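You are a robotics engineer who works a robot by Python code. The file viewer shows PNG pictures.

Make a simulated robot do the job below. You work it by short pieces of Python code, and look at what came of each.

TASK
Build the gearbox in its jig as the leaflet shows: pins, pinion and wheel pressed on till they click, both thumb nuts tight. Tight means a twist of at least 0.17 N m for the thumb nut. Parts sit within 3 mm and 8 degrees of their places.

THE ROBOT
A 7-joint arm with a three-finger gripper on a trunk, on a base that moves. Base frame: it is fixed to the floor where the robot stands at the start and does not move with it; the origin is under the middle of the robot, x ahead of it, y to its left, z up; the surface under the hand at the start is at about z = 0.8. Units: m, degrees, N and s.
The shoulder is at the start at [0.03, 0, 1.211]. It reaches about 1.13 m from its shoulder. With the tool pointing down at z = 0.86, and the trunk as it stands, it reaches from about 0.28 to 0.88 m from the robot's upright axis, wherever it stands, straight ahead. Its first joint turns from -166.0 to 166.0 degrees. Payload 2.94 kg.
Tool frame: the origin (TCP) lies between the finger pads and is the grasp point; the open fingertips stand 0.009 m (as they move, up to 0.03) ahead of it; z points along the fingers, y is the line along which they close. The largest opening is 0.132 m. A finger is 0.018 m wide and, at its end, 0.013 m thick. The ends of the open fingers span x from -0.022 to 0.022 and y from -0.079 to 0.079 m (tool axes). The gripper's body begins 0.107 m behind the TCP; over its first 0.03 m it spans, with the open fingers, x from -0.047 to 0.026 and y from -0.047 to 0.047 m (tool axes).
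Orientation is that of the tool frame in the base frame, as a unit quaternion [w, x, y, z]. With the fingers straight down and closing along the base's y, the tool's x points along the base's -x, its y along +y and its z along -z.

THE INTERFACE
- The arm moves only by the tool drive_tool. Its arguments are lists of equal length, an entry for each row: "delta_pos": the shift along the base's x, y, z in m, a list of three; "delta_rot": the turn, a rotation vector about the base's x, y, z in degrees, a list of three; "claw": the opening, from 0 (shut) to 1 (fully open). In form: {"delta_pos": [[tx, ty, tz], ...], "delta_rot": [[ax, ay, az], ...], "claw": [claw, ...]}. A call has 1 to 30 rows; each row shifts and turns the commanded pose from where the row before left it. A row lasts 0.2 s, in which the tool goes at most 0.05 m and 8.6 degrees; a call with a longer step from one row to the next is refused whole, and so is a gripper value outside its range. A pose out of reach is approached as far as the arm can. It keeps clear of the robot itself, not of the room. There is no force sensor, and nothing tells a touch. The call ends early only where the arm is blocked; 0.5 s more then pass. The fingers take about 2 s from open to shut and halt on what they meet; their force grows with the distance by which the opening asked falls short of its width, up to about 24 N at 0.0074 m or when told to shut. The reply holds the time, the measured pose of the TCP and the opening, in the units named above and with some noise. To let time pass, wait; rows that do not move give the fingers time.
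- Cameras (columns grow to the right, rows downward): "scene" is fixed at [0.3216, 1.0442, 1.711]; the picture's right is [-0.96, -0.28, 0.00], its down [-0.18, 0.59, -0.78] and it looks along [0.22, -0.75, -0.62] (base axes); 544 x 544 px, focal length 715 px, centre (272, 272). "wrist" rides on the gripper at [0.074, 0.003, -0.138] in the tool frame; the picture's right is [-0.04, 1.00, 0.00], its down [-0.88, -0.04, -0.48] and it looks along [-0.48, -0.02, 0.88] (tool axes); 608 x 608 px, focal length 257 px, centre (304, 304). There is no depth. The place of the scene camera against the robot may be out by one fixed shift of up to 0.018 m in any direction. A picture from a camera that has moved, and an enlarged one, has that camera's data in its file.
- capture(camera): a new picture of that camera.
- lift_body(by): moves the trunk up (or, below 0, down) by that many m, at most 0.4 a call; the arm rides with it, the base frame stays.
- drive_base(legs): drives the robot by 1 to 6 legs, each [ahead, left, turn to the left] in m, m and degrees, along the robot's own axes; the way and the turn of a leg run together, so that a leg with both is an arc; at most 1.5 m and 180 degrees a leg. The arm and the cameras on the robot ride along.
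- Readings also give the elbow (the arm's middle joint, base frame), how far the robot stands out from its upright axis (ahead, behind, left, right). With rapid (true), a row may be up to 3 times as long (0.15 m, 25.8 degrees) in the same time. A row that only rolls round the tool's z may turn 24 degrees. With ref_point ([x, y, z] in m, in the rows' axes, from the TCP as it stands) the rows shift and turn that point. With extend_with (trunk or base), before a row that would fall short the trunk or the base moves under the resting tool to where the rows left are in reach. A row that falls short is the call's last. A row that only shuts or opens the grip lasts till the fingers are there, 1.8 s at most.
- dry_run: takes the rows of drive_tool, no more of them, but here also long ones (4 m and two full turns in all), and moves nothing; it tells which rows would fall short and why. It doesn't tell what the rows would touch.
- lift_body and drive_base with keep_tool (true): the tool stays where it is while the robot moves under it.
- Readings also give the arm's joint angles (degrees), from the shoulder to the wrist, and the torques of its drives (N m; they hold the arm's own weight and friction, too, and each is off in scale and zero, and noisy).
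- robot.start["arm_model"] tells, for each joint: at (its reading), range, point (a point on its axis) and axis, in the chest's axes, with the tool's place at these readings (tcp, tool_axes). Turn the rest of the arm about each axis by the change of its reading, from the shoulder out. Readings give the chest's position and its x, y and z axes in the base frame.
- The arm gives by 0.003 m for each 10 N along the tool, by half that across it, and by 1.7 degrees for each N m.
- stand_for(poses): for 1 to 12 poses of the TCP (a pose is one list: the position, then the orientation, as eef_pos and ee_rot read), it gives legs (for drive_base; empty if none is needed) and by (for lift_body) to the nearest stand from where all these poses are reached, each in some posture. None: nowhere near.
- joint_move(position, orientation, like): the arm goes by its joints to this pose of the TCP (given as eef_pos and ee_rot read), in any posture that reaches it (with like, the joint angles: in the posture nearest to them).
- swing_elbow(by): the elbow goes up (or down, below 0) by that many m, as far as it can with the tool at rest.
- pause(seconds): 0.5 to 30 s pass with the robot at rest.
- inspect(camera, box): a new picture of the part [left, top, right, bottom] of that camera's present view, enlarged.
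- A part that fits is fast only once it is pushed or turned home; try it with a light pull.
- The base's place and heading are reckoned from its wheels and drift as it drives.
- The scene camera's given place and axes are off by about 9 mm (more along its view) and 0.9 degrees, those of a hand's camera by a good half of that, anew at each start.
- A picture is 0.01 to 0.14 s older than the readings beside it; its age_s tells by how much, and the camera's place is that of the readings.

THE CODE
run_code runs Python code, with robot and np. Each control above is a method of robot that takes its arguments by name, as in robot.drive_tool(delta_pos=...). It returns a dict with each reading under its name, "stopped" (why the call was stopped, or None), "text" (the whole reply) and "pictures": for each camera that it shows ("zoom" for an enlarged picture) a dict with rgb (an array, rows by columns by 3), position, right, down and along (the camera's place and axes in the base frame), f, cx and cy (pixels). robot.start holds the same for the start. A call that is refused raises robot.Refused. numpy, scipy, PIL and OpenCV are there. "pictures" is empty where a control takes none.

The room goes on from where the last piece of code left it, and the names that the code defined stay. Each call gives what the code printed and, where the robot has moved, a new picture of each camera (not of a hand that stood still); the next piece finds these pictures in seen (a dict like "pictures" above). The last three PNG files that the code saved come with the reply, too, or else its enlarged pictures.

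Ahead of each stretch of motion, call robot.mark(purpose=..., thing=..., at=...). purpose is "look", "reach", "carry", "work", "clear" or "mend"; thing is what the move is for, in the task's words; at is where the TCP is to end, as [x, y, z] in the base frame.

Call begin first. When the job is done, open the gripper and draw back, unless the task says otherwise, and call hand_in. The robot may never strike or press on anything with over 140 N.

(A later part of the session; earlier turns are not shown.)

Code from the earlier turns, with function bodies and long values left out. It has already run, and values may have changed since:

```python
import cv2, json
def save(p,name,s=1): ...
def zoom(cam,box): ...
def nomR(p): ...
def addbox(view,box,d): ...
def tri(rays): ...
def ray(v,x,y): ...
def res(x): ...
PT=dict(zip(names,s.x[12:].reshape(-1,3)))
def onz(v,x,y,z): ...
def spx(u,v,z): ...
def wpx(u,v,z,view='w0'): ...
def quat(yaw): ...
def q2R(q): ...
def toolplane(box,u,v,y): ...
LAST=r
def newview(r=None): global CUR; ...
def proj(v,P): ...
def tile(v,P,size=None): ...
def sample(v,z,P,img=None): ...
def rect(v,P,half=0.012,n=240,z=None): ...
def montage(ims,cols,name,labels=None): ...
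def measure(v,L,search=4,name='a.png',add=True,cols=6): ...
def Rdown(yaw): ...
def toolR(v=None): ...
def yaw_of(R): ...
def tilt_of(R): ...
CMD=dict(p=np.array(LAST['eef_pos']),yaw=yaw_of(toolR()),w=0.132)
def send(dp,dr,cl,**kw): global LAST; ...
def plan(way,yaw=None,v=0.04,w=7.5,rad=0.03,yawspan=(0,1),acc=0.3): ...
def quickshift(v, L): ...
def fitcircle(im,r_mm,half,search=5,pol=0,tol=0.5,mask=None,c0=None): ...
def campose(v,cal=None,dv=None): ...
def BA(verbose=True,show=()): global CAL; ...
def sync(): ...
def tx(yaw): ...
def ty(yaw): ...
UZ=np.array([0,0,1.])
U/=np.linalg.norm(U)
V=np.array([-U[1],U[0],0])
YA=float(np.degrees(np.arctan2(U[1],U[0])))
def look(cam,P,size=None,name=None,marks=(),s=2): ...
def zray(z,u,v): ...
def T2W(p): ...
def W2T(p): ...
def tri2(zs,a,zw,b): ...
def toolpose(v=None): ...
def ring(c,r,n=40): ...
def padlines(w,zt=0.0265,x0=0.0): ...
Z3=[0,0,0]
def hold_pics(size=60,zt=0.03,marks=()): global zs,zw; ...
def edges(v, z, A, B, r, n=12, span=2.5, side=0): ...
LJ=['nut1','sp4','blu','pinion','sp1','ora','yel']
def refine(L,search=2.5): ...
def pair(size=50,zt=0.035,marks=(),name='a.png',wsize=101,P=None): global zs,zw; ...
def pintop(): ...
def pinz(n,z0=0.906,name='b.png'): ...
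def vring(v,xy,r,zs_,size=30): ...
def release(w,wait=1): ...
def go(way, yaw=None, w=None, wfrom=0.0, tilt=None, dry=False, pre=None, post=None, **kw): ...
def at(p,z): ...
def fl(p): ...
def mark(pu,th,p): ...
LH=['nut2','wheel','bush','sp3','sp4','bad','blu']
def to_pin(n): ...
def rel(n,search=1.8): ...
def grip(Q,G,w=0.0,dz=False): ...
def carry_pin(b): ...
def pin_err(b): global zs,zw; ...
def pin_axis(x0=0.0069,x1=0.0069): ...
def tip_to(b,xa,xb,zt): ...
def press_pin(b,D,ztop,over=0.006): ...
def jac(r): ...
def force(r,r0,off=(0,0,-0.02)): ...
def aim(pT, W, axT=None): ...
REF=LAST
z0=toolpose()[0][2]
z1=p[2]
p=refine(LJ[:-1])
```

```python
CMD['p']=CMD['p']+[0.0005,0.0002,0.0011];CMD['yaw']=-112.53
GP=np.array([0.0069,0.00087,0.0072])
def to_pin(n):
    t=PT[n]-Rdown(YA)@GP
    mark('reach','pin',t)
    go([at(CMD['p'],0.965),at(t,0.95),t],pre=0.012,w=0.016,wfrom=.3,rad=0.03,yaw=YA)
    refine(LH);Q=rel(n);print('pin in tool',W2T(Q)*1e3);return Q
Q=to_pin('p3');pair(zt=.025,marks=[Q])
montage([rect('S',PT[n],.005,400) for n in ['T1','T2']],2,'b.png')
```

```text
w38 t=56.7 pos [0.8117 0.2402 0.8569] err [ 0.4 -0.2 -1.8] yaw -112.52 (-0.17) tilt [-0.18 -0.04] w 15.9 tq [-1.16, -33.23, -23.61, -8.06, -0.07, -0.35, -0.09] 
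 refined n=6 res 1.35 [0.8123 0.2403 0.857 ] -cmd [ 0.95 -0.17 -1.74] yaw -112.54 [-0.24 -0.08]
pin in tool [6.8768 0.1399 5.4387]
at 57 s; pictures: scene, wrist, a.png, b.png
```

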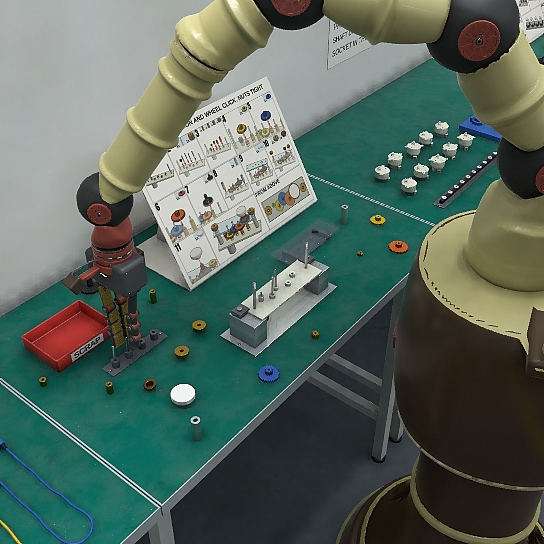

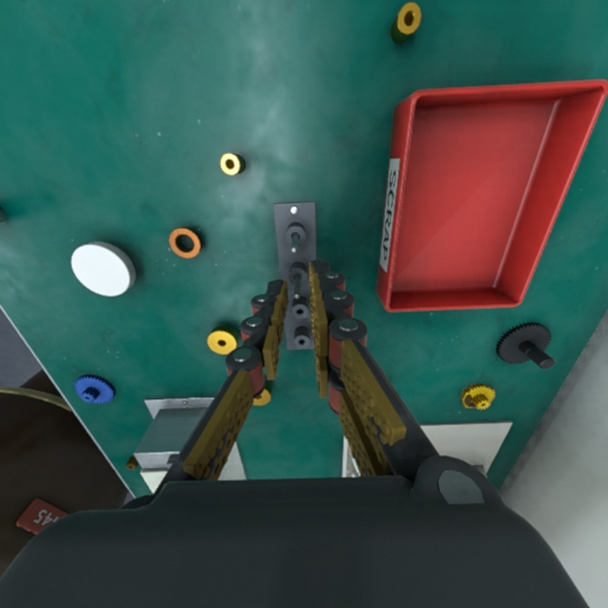

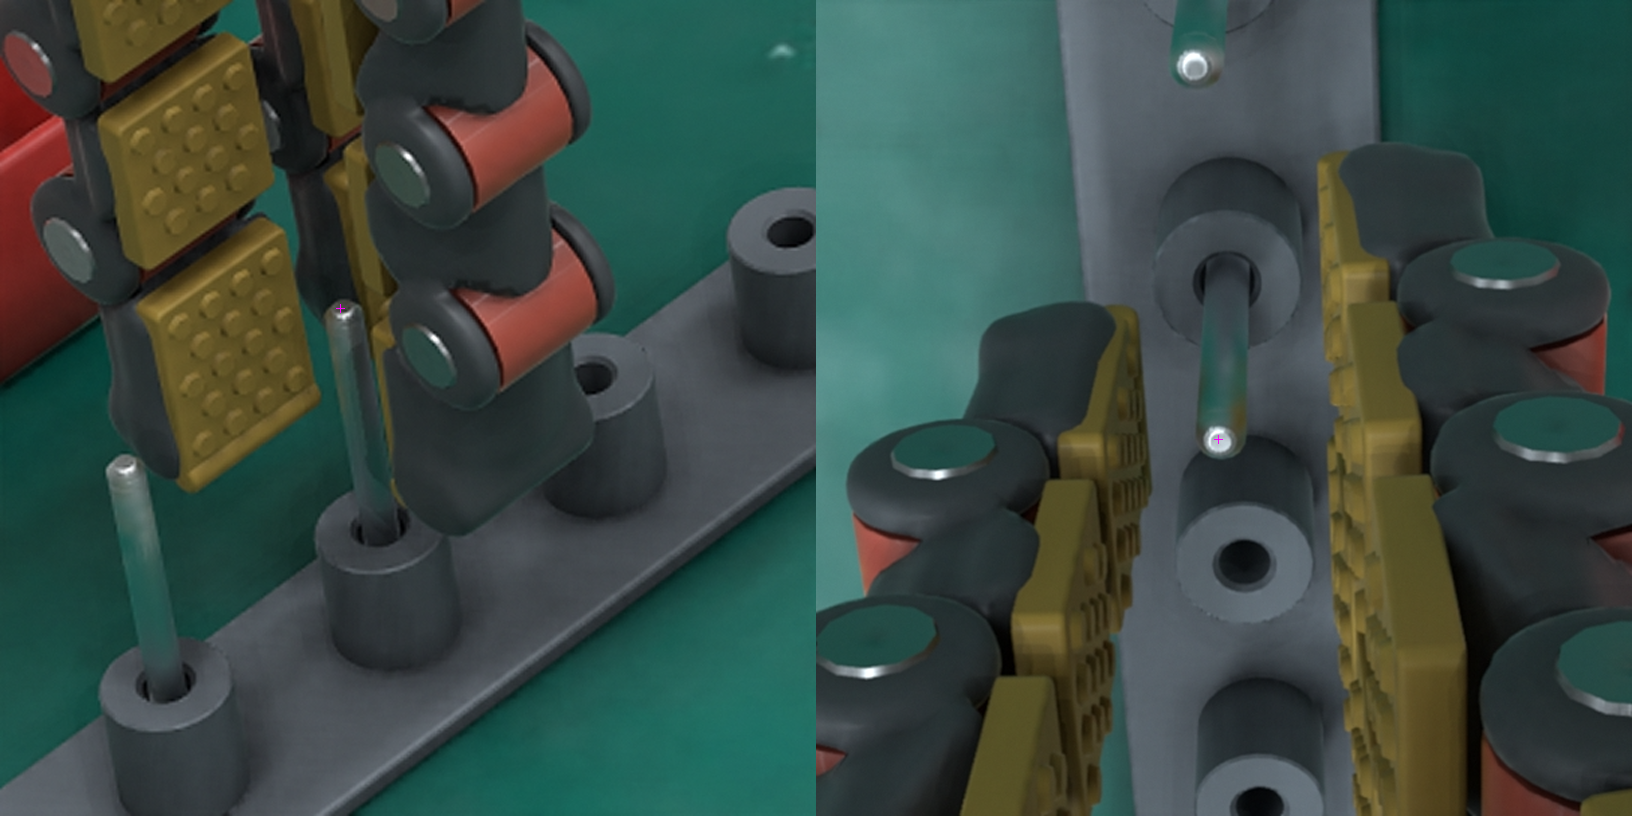

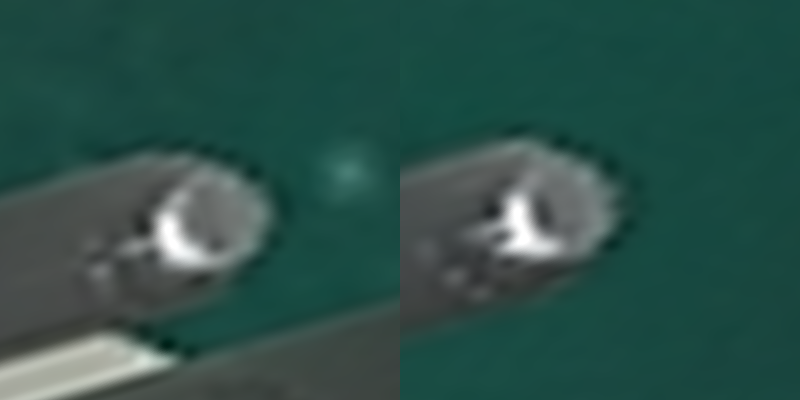

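```python
def go(way,yaw=None,w=None,wfrom=0.0,tilt=None,dry=False,pre=None,post=None,lead=None,**kw):
    # pre: opening reached at rest first; lead: slow rows before the path; post: rows (dp,claw) after it
    lead=np.array(lead if lead is not None else np.zeros((0,3)),float).reshape(-1,3)
    keep=CMD['p'].copy();CMD['p']=keep+lead.sum(0);dp,dr,g=plan(way,yaw,**kw);CMD['p']=keep
    if tilt is not None: dr[:,:2]+=np.array(tilt)[:2]/len(dr)
    w0=CMD['w'] if pre is None else pre
    cl=[w0]*len(lead)+[w0 if (w is None or a<wfrom) else w for a in g]
    dp=np.vstack([lead,dp]);dr=np.vstack([lead*0,dr])
    if pre is not None: dp=np.vstack([[Z3],dp]);dr=np.vstack([[Z3],dr]);cl=[pre]+cl
    for d,c in (post or []): dp=np.vstack([dp,[d]]);dr=np.vstack([dr,[Z3]]);cl=cl+[c]
    if dry: print(len(dp),robot.dry_run(delta_pos=dp[:30].tolist(),delta_rot=dr[:30].tolist(),claw=[c/0.132 for c in cl[:30]])['text']);return
    if len(dp)>30: print('rows',len(dp))
    for i in range(0,len(dp),30):
        r=send(dp[i:i+30],dr[i:i+30],cl[i:i+30])
        if r['stopped']: break
    return r
def pin_axis(x0=0.0069,x1=0.0069,span=0.9):
    zs=tile('S',T2W([0,0,.045]),60)
    A=T2W([x0,0.00087,.033]);B=T2W([x1,0.00087,.050])
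    s0,s1,e=edges('S',zs,A,B,2.0,n=16,span=span);k=e@toolpose()[1][:,0]
    xa,xb=x0+s0*1e-3/k,x1+s1*1e-3/k;print('pin x at z=33: %.2f, z=50: %.2f'%(xa*1e3,xb*1e3));return xa,xb
def carry_pin(b,ztop):
    global REF
    t=at(PT[b]-Rdown(YA)@[GP[0],GP[1],0],0.8661+0.0045+ztop+0.0475)
    mark('carry','pin',at(t,0.9068+ztop))
    go([at(CMD['p'],0.935),at(t+0.05*V-0.005*U,0.978),at(t,0.97),t],rad=0.035,lead=[UZ*h for h in(.003,.005,.006,.008)])
    refine(LJ[:-1]);REF=LAST;xa,xb=pin_axis();return tip_to(b,xa,xb,ztop+.0475)
ZTOP=W2T(Q)[2];grip(Q,GP)
D=carry_pin('B3',ZTOP)
```

```text
corr [-0.6856  0.2657  0.    ]
w39 t=58.0 pos [0.8121 0.2402 0.8564] err [ 1.5 -0.5 -2.3] yaw -112.03 (+0.32) tilt [-0.39 -0.01] w 3.9 tq [-1.29, -32.95, -23.75, -8.12, -0.06, -0.29, -0.1] 
w40 t=61.9 pos [0.5802 0.0321 0.9227] err [ 0.2 -1.9 -0.8] yaw -112.07 (+0.28) tilt [-0.02  0.05] w 3.9 tq [-1.32, -17.76, -18.02, -5.36, -0.12, -0.32, -0.11] 
 refined n=5 res 0.51 [0.5802 0.0334 0.9228] -cmd [ 0.11 -0.63 -0.76] yaw -112.09 [-0.06  0.06]
pin x at z=33: 6.48, z=50: 6.24
to hole [ 0.2374  1.322  -3.7611]
at 62 s; pictures: scene, wrist, a.png
```

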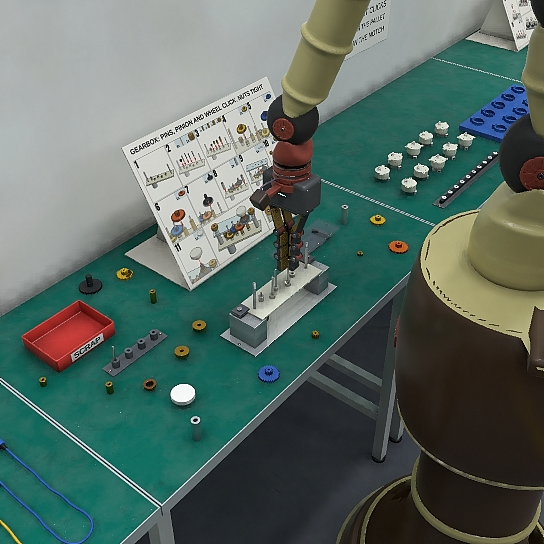

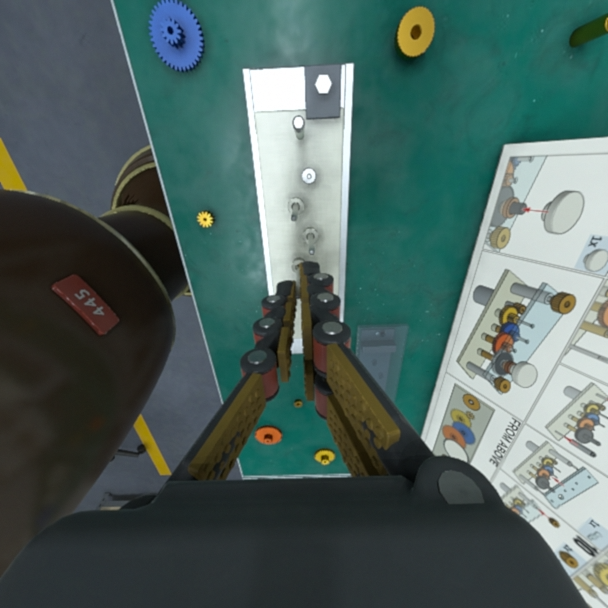

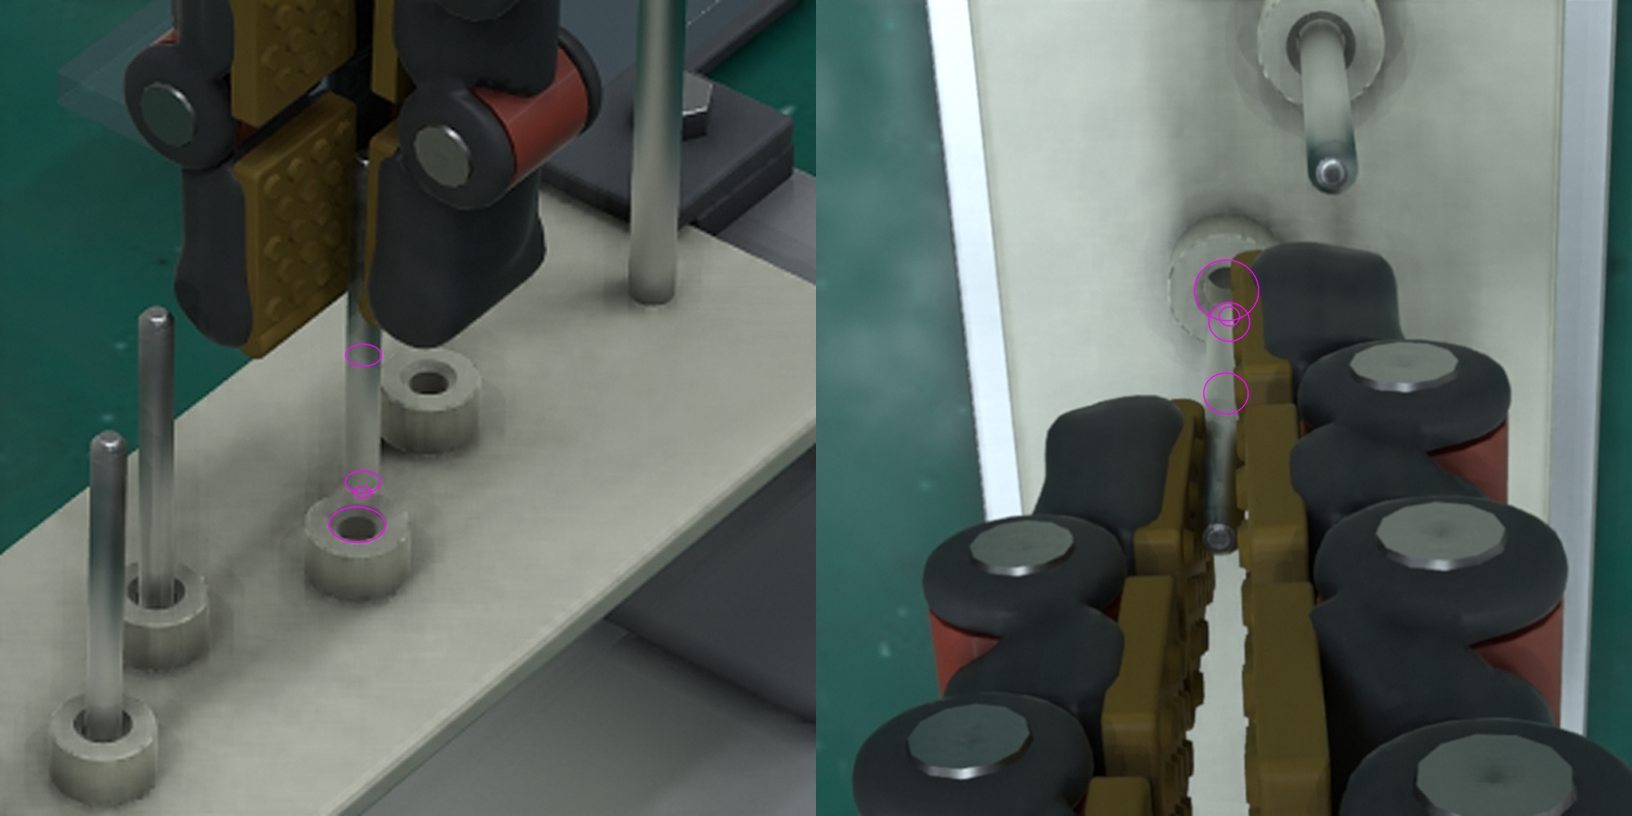

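```python
def pin_top(n,b=None,show=False):
    # top of a standing pin: wrist disc centre + scene silhouette (side edges and far tip)
    P=PT[n];im=rect(CUR,P,.005,200);f=fitcircle(im,1.1,.005,2.5,0,tol=.25);Qw=P+[f['dx'],f['dy'],0]
    im2=rect('S',P,.005,200);g=fitcircle(im2,1.3,.005,2.5,0,tol=.3);Qs=P+[g['dx'],g['dy'],0]
    X=tri([ray(CUR,*proj(CUR,Qw)),ray('S',*proj('S',Qs))])
    for i,ff in((im,f),(im2,g)): cv2.circle(i,(int(ff['c'][0]*16),int(ff['c'][1]*16)),int(ff['c'][2]*16),(255,0,0),1,cv2.LINE_AA,4)
    print(n,X,'lean',((X-PT['B'+n[1]])*1e3)[:2].round(2),'r %.2f %.2f'%(f['r'],g['r']));return X,[im,im2]
ims=[]
for n in ['T1','T2']: X,i=pin_top(n);ims+=i
montage([cv2.resize(i,(400,400)) for i in ims],4,'b.png')
def step_in(D,gain=0.85,leave=0.0):
    d=at(D,0)*gain;h=-D[2]-leave
    send([d*.7-.3*h*UZ,d*.3-.7*h*UZ],[Z3]*2,[CMD['w']]*2)
tipT=np.array([.0062,.00087,ZTOP+.0475])
step_in(D);refine(LJ[:-1]);REF=LAST;D=PT['B3']-T2W(tipT);print(D*1e3);pair(zt=.045)
```

```text
T1 [0.6006 0.0814 0.9063] lean [-0.33 -0.94] r 0.93 1.32
T2 [0.6019 0.0586 0.9061] lean [0.03 0.15] r 0.98 1.33
w41 t=62.6 pos [0.581  0.0346 0.9196] err [ 0.7 -0.5 -0.2] yaw -112.07 (+0.28) tilt [-0.07  0.23] w 3.9 tq [-1.26, -17.29, -18.36, -5.44, 0.01, -0.28, -0.06] 
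 refined n=5 res 0.72 [0.5805 0.0343 0.9186] -cmd [ 0.26 -0.79 -1.15] yaw -112.07 [-0.06  0.09]
[-0.0794  0.3604  0.3936]
at 63 s; pictures: scene, wrist, b.png, a.png
```

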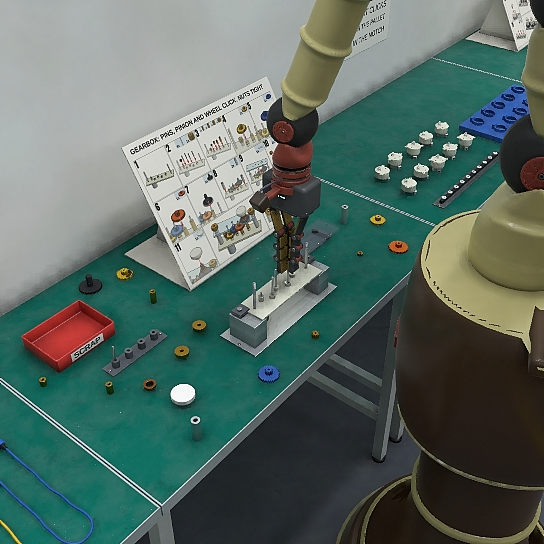

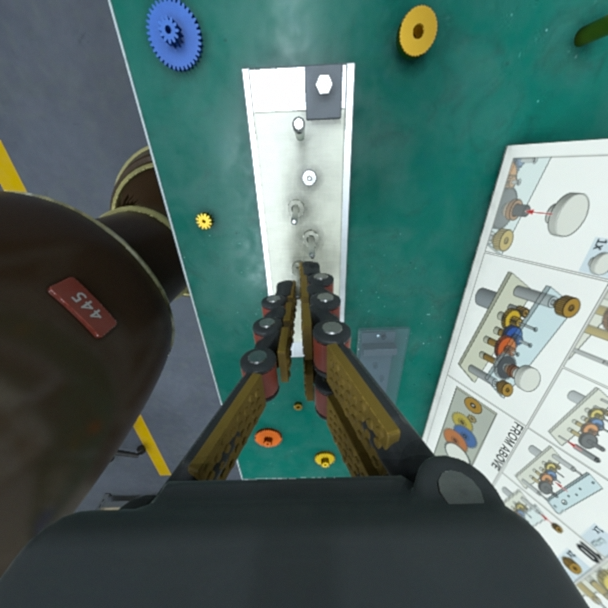

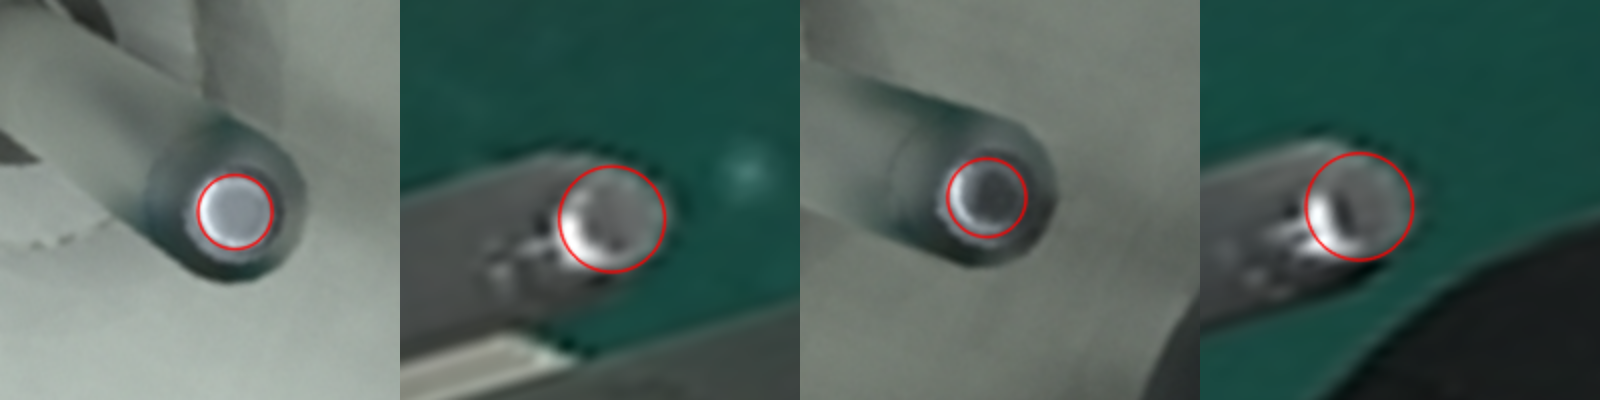

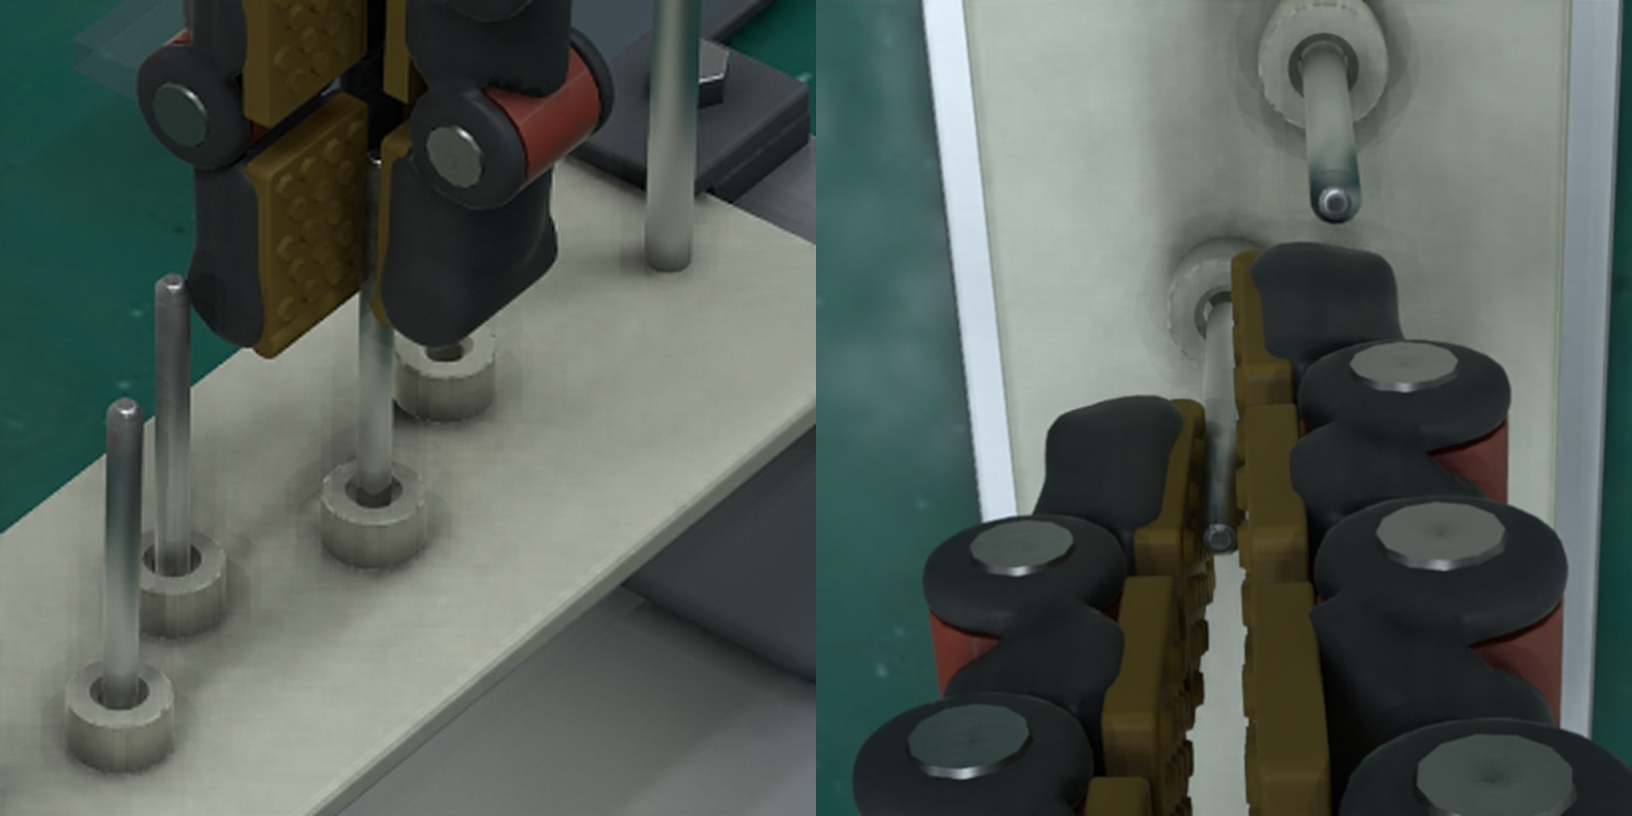

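```python
def press_in(b,ztop,over=0.0058):
    p=toolpose()[0];seat=0.9061+ztop;h=p[2]-seat+over;n=int(np.ceil(h/.0027))
    mark('work','pin',at(p,seat))
    send([-h/n*UZ+np.array([-0.0004,0,0])/n]*n,[Z3]*n,[0]*n);p=refine(LJ[:-1]);print(force(LAST,REF),'vs seat %.2f'%((p[2]-seat)*1e3));pinz(b,0.9061);return p
p1=press_in('B3',ZTOP)
```

```text
w42 t=63.9 pos [0.5814 0.0334 0.911 ] err [ 1.5 -1.7  4.1] yaw -112.17 (+0.18) tilt [ 0.1  -0.14] w 3.9 tq [-0.9, -12.37, -13.31, -3.55, 0.02, -0.64, -0.17] 
 refined n=5 res 0.48 [0.5804 0.0343 0.9105] -cmd [ 0.53 -0.81  3.62] yaw -112.10 [ 0.03 -0.12]
[-1.1  0.7 14.9] vs seat -1.03
at 64 s; pictures: scene, wrist, b.png
```

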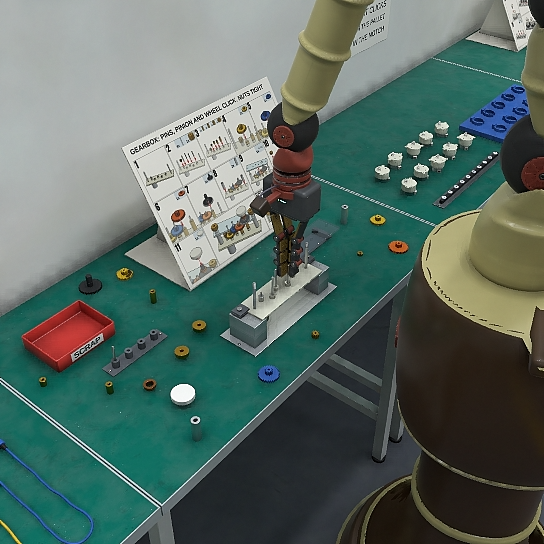

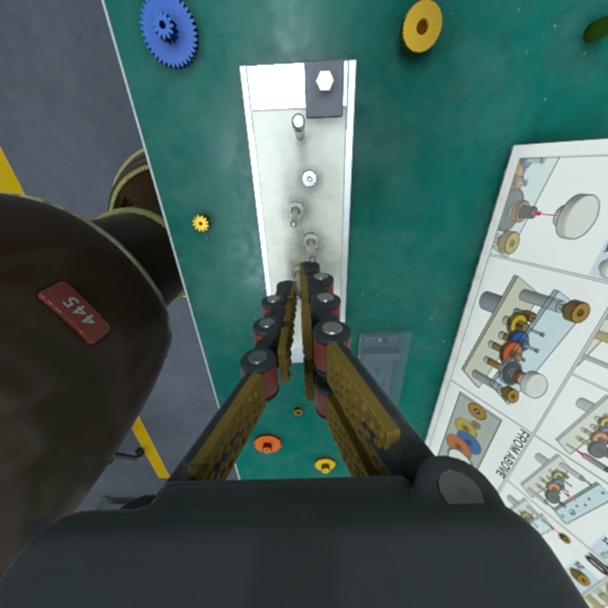

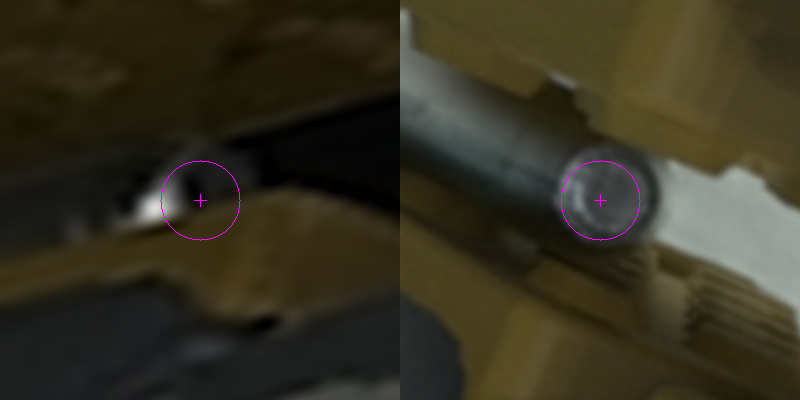

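```python
def pull(p1,h=0.0062,L=None):
    send([h/2*UZ]*2,[Z3]*2,[CMD['w']]*2);p=refine(L or LJ[:-1]);F=force(LAST,REF);print(F,'rise %.2f'%((p[2]-p1[2])*1e3));return F[2]<-2.5 and p[2]-p1[2]<0.0006
ok=pull(p1);print(ok)
if ok:
    Q=to_pin('p4');pair(zt=.025,marks=[Q])
```

```text
w43 t=64.6 pos [0.5812 0.0336 0.9111] err [ 1.3 -1.5 -2. ] yaw -112.16 (+0.19) tilt [ 0.   -0.06] w 3.9 tq [-1.09, -19.4, -18.48, -4.19, -0.19, 0.28, -0.08] 
 refined n=5 res 0.48 [0.5802 0.0345 0.9106] -cmd [ 0.34 -0.64 -2.53] yaw -112.09 [-0.07 -0.05]
[ 2.6  0.8 -4.8] rise 0.06
True
w44 t=68.9 pos [0.8239 0.2683 0.8561] err [ 1.2  0.2 -2.6] yaw -112.22 (+0.13) tilt [-0.16 -0.1 ] w 15.9 tq [-0.95, -34.26, -23.76, -8.01, -0.01, -0.36, -0.19] 
 refined n=5 res 0.93 [0.8229 0.2695 0.8556] -cmd [ 0.24  1.44 -3.07] yaw -112.14 [-0.19 -0.07]
pin in tool [5.8515 1.45   4.1164]
at 69 s; pictures: scene, wrist, a.png
```

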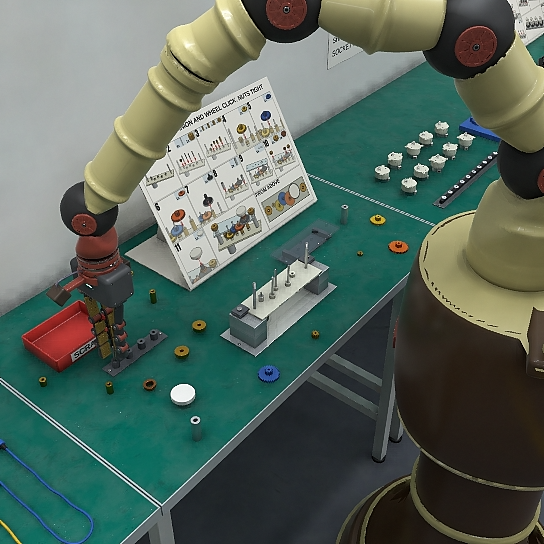

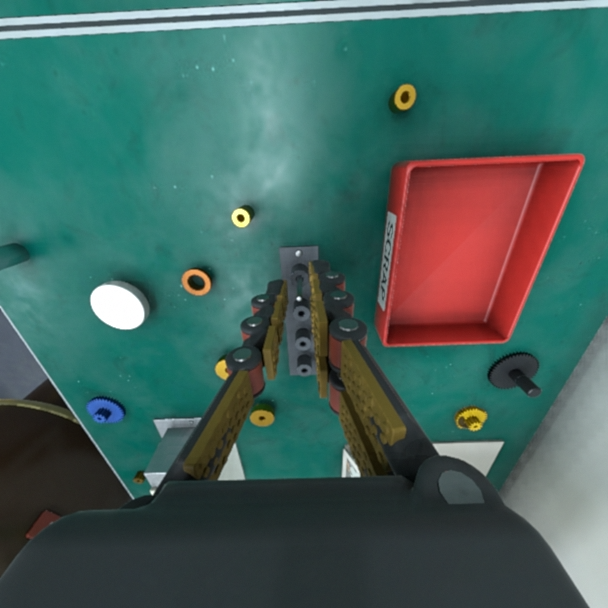

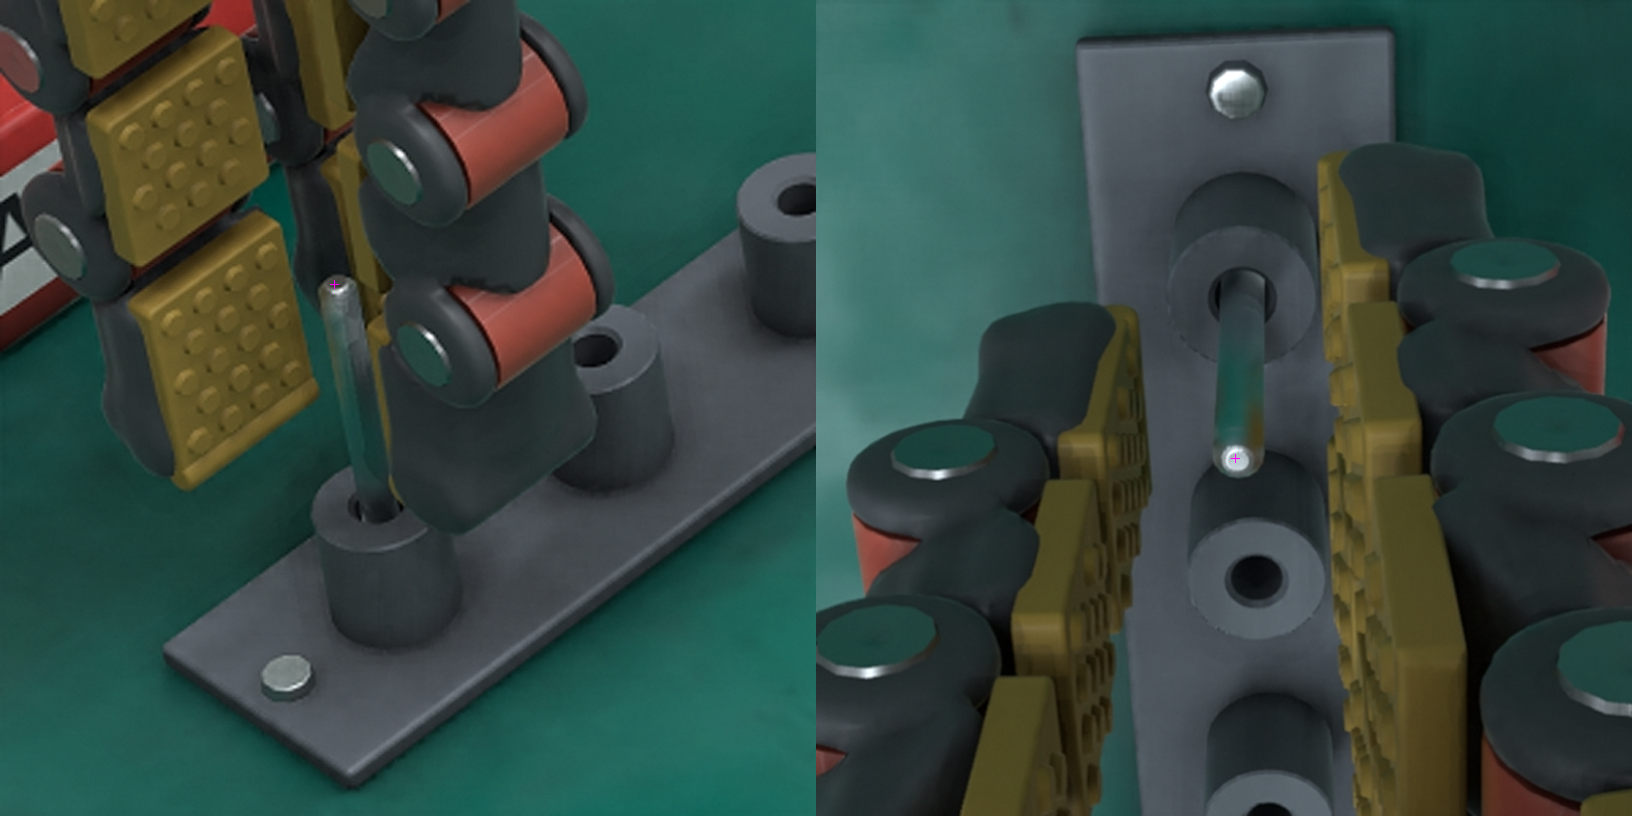

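```python
CMD['p'][2]-=0.001
ZTOP=W2T(Q)[2];grip(Q,GP)
D=carry_pin('B4',ZTOP)
```

```text
corr [ 0.138  -1.1796  0.    ]
w45 t=70.1 pos [0.8235 0.2669 0.8557] err [ 0.7 -0.  -2. ] yaw -112.16 (+0.19) tilt [-0.18 -0.03] w 4.0 tq [-1.21, -33.76, -24.31, -8.34, -0.08, -0.23, -0.1] 
w46 t=75.0 pos [0.5805 0.005  0.9197] err [ 1.2 -1.  -2.5] yaw -112.14 (+0.21) tilt [-0.13  0.05] w 4.0 tq [-1.51, -17.72, -19.21, -5.28, -0.06, -0.22, -0.14] 
 refined n=3 res 0.34 [0.5799 0.0056 0.9213] -cmd [ 0.64 -0.32 -0.96] yaw -112.19 [-0.09  0.01]
pin x at z=33: 6.73, z=50: 6.40
to hole [-0.4116  0.8836 -3.5403]
at 75 s; pictures: scene, wrist, a.png
```

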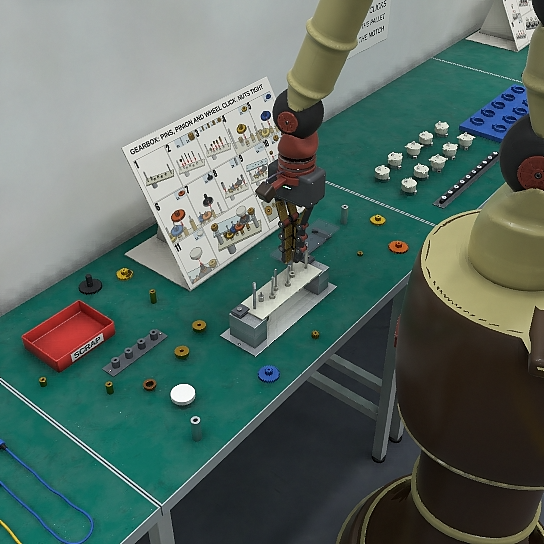

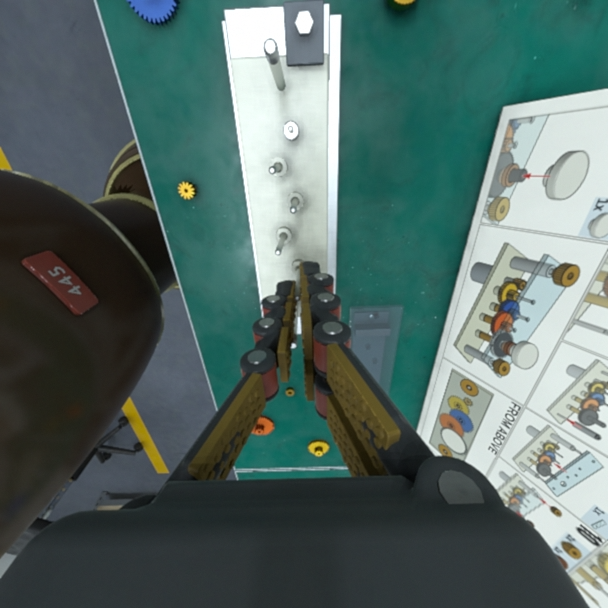

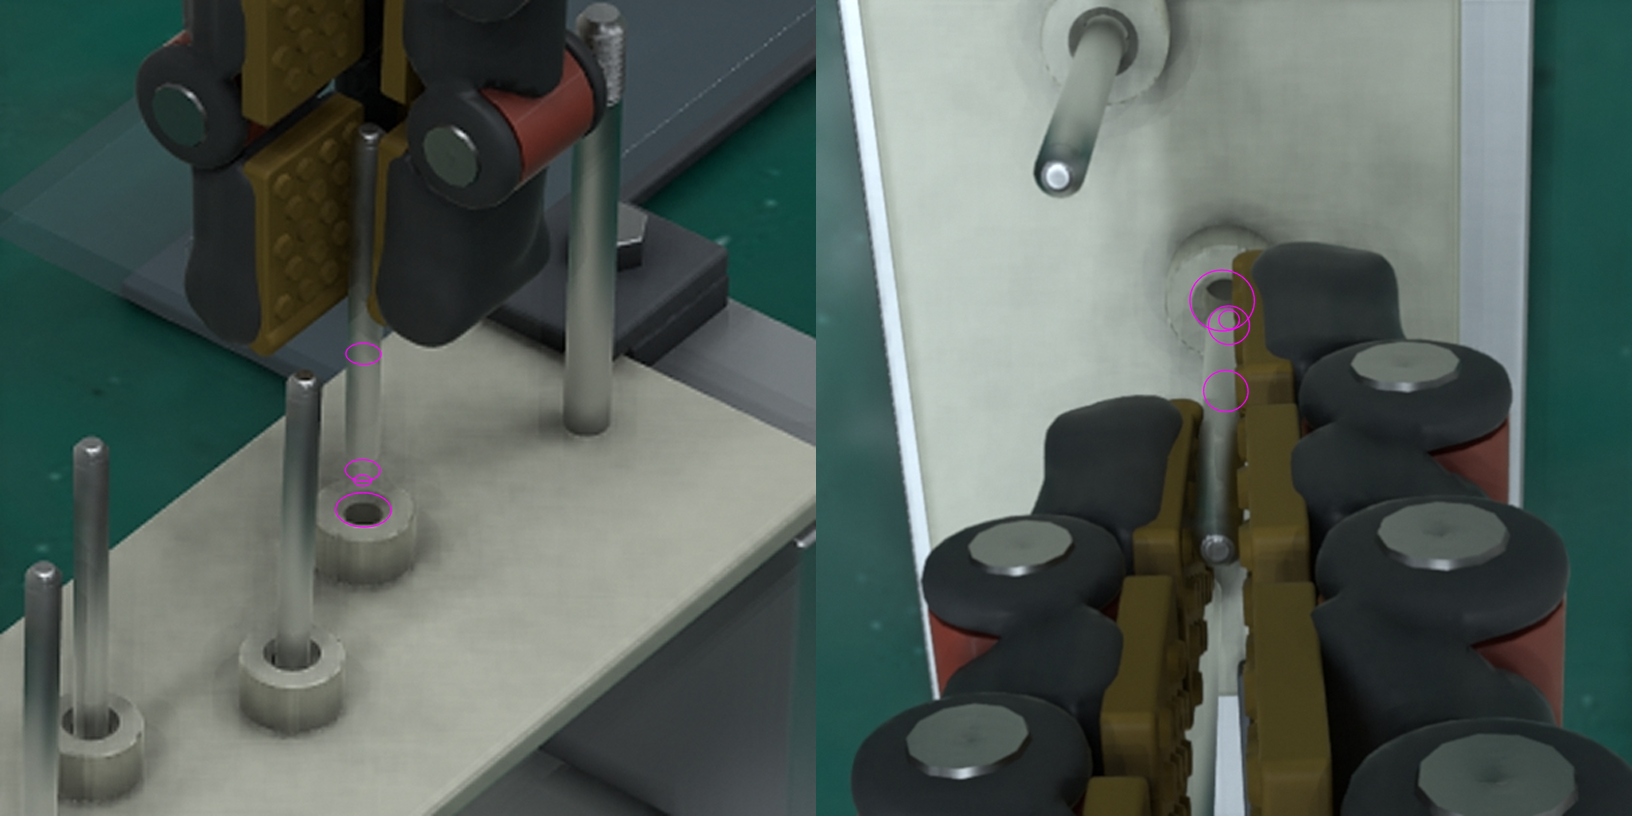

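```python
PT['T3']=at(PT['B3'],0.9061);PT['T4']=at(PT['B4'],0.9061)
for n in ['T1','T2']: PT[n][2]=0.9062
ims=[]
for n in ['T1','T2','T3']: X,i=pin_top(n);ims+=i
montage(ims,6,'b.png')
LJ=['nut1','blu','pinion','sp1','ora','yel','B1','B2','B3','x']
tipT=np.array([.0064,.00087,ZTOP+.0475])
step_in(D);refine(LJ[:-1]);REF=LAST;D=PT['B4']-T2W(tipT);print(D*1e3);pair(zt=.045)
```

```text
T1 [0.6008 0.0811 0.906 ] lean [-0.18 -1.22] r 0.92 1.33
T2 [0.6021 0.0581 0.9058] lean [ 0.2  -0.27] r 0.93 1.33
T3 [0.5821 0.0391 0.9042] lean [-1.39 -0.91] r 0.91 1.14
w47 t=76.0 pos [0.5806 0.0071 0.9175] err [ 1.7  0.4 -1.2] yaw -112.15 (+0.20) tilt [-0.21  0.06] w 4.0 tq [-0.65, -18.52, -18.68, -4.92, 0.05, -0.32, -0.11] 
 refined n=7 res 2.54 [0.5793 0.0071 0.9178] -cmd [ 0.4   0.4  -0.91] yaw -112.13 [-0.21 -0.1 ]
[ 0.073  -0.512  -0.0423]
at 76 s; pictures: scene, wrist, b.png, a.png
```

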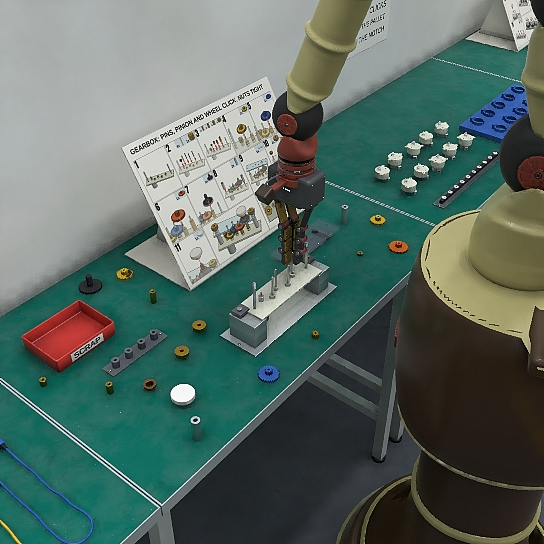

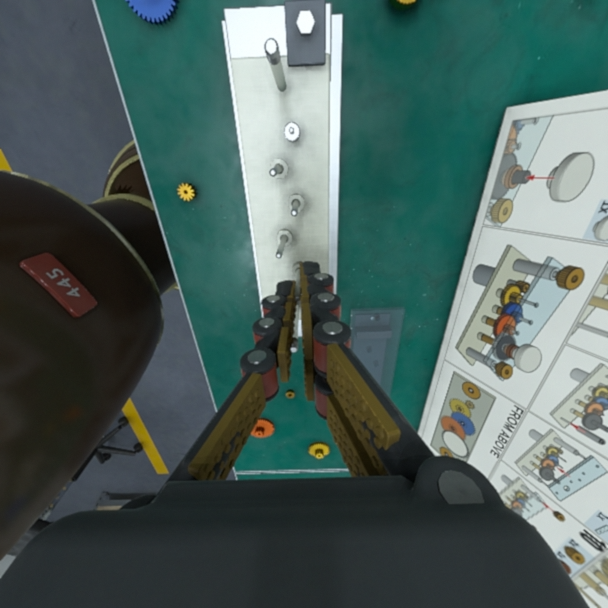

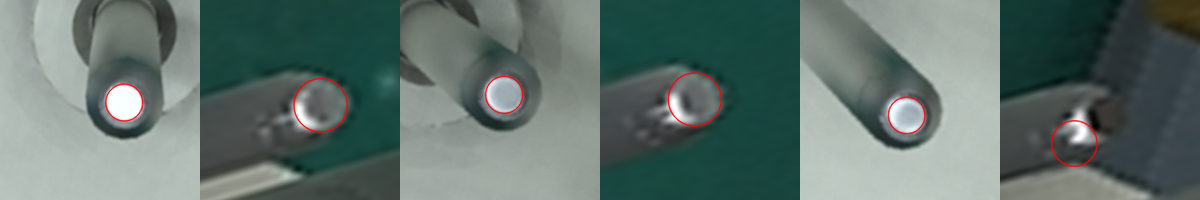

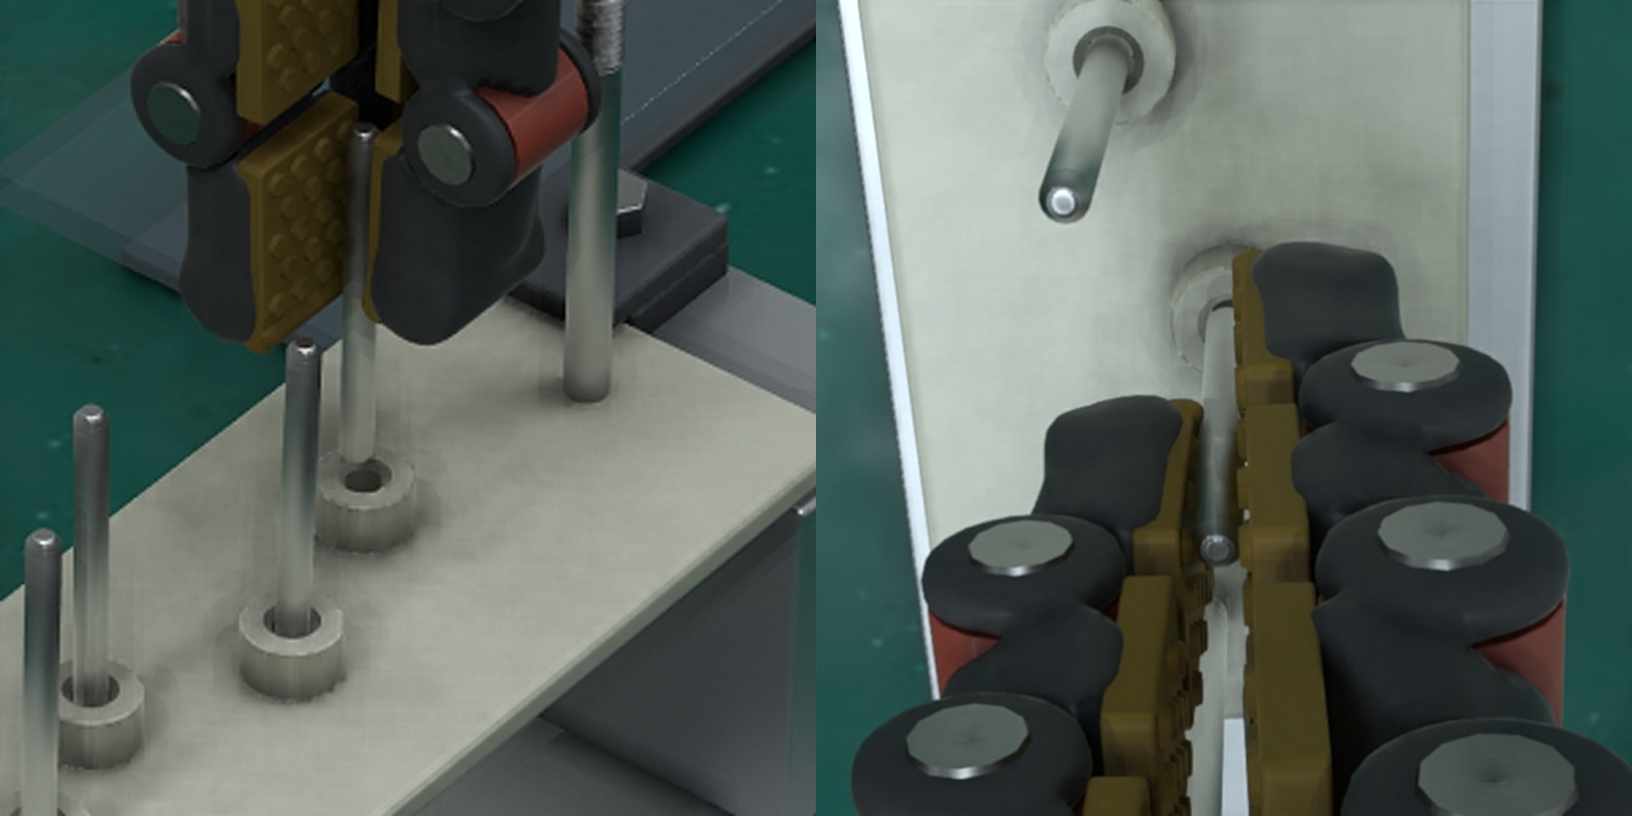

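```python
zs=look('scene',T2W([0,0,.03]),40,'a.png');zw=look('wrist',T2W([0.007,0,.03]),50,'b.png',[ring(T2W([GP[0],GP[1],ZTOP]),.001),ring(PT['B4'],.0032)])
```

```text
at 76 s; pictures: a.png, b.png
```

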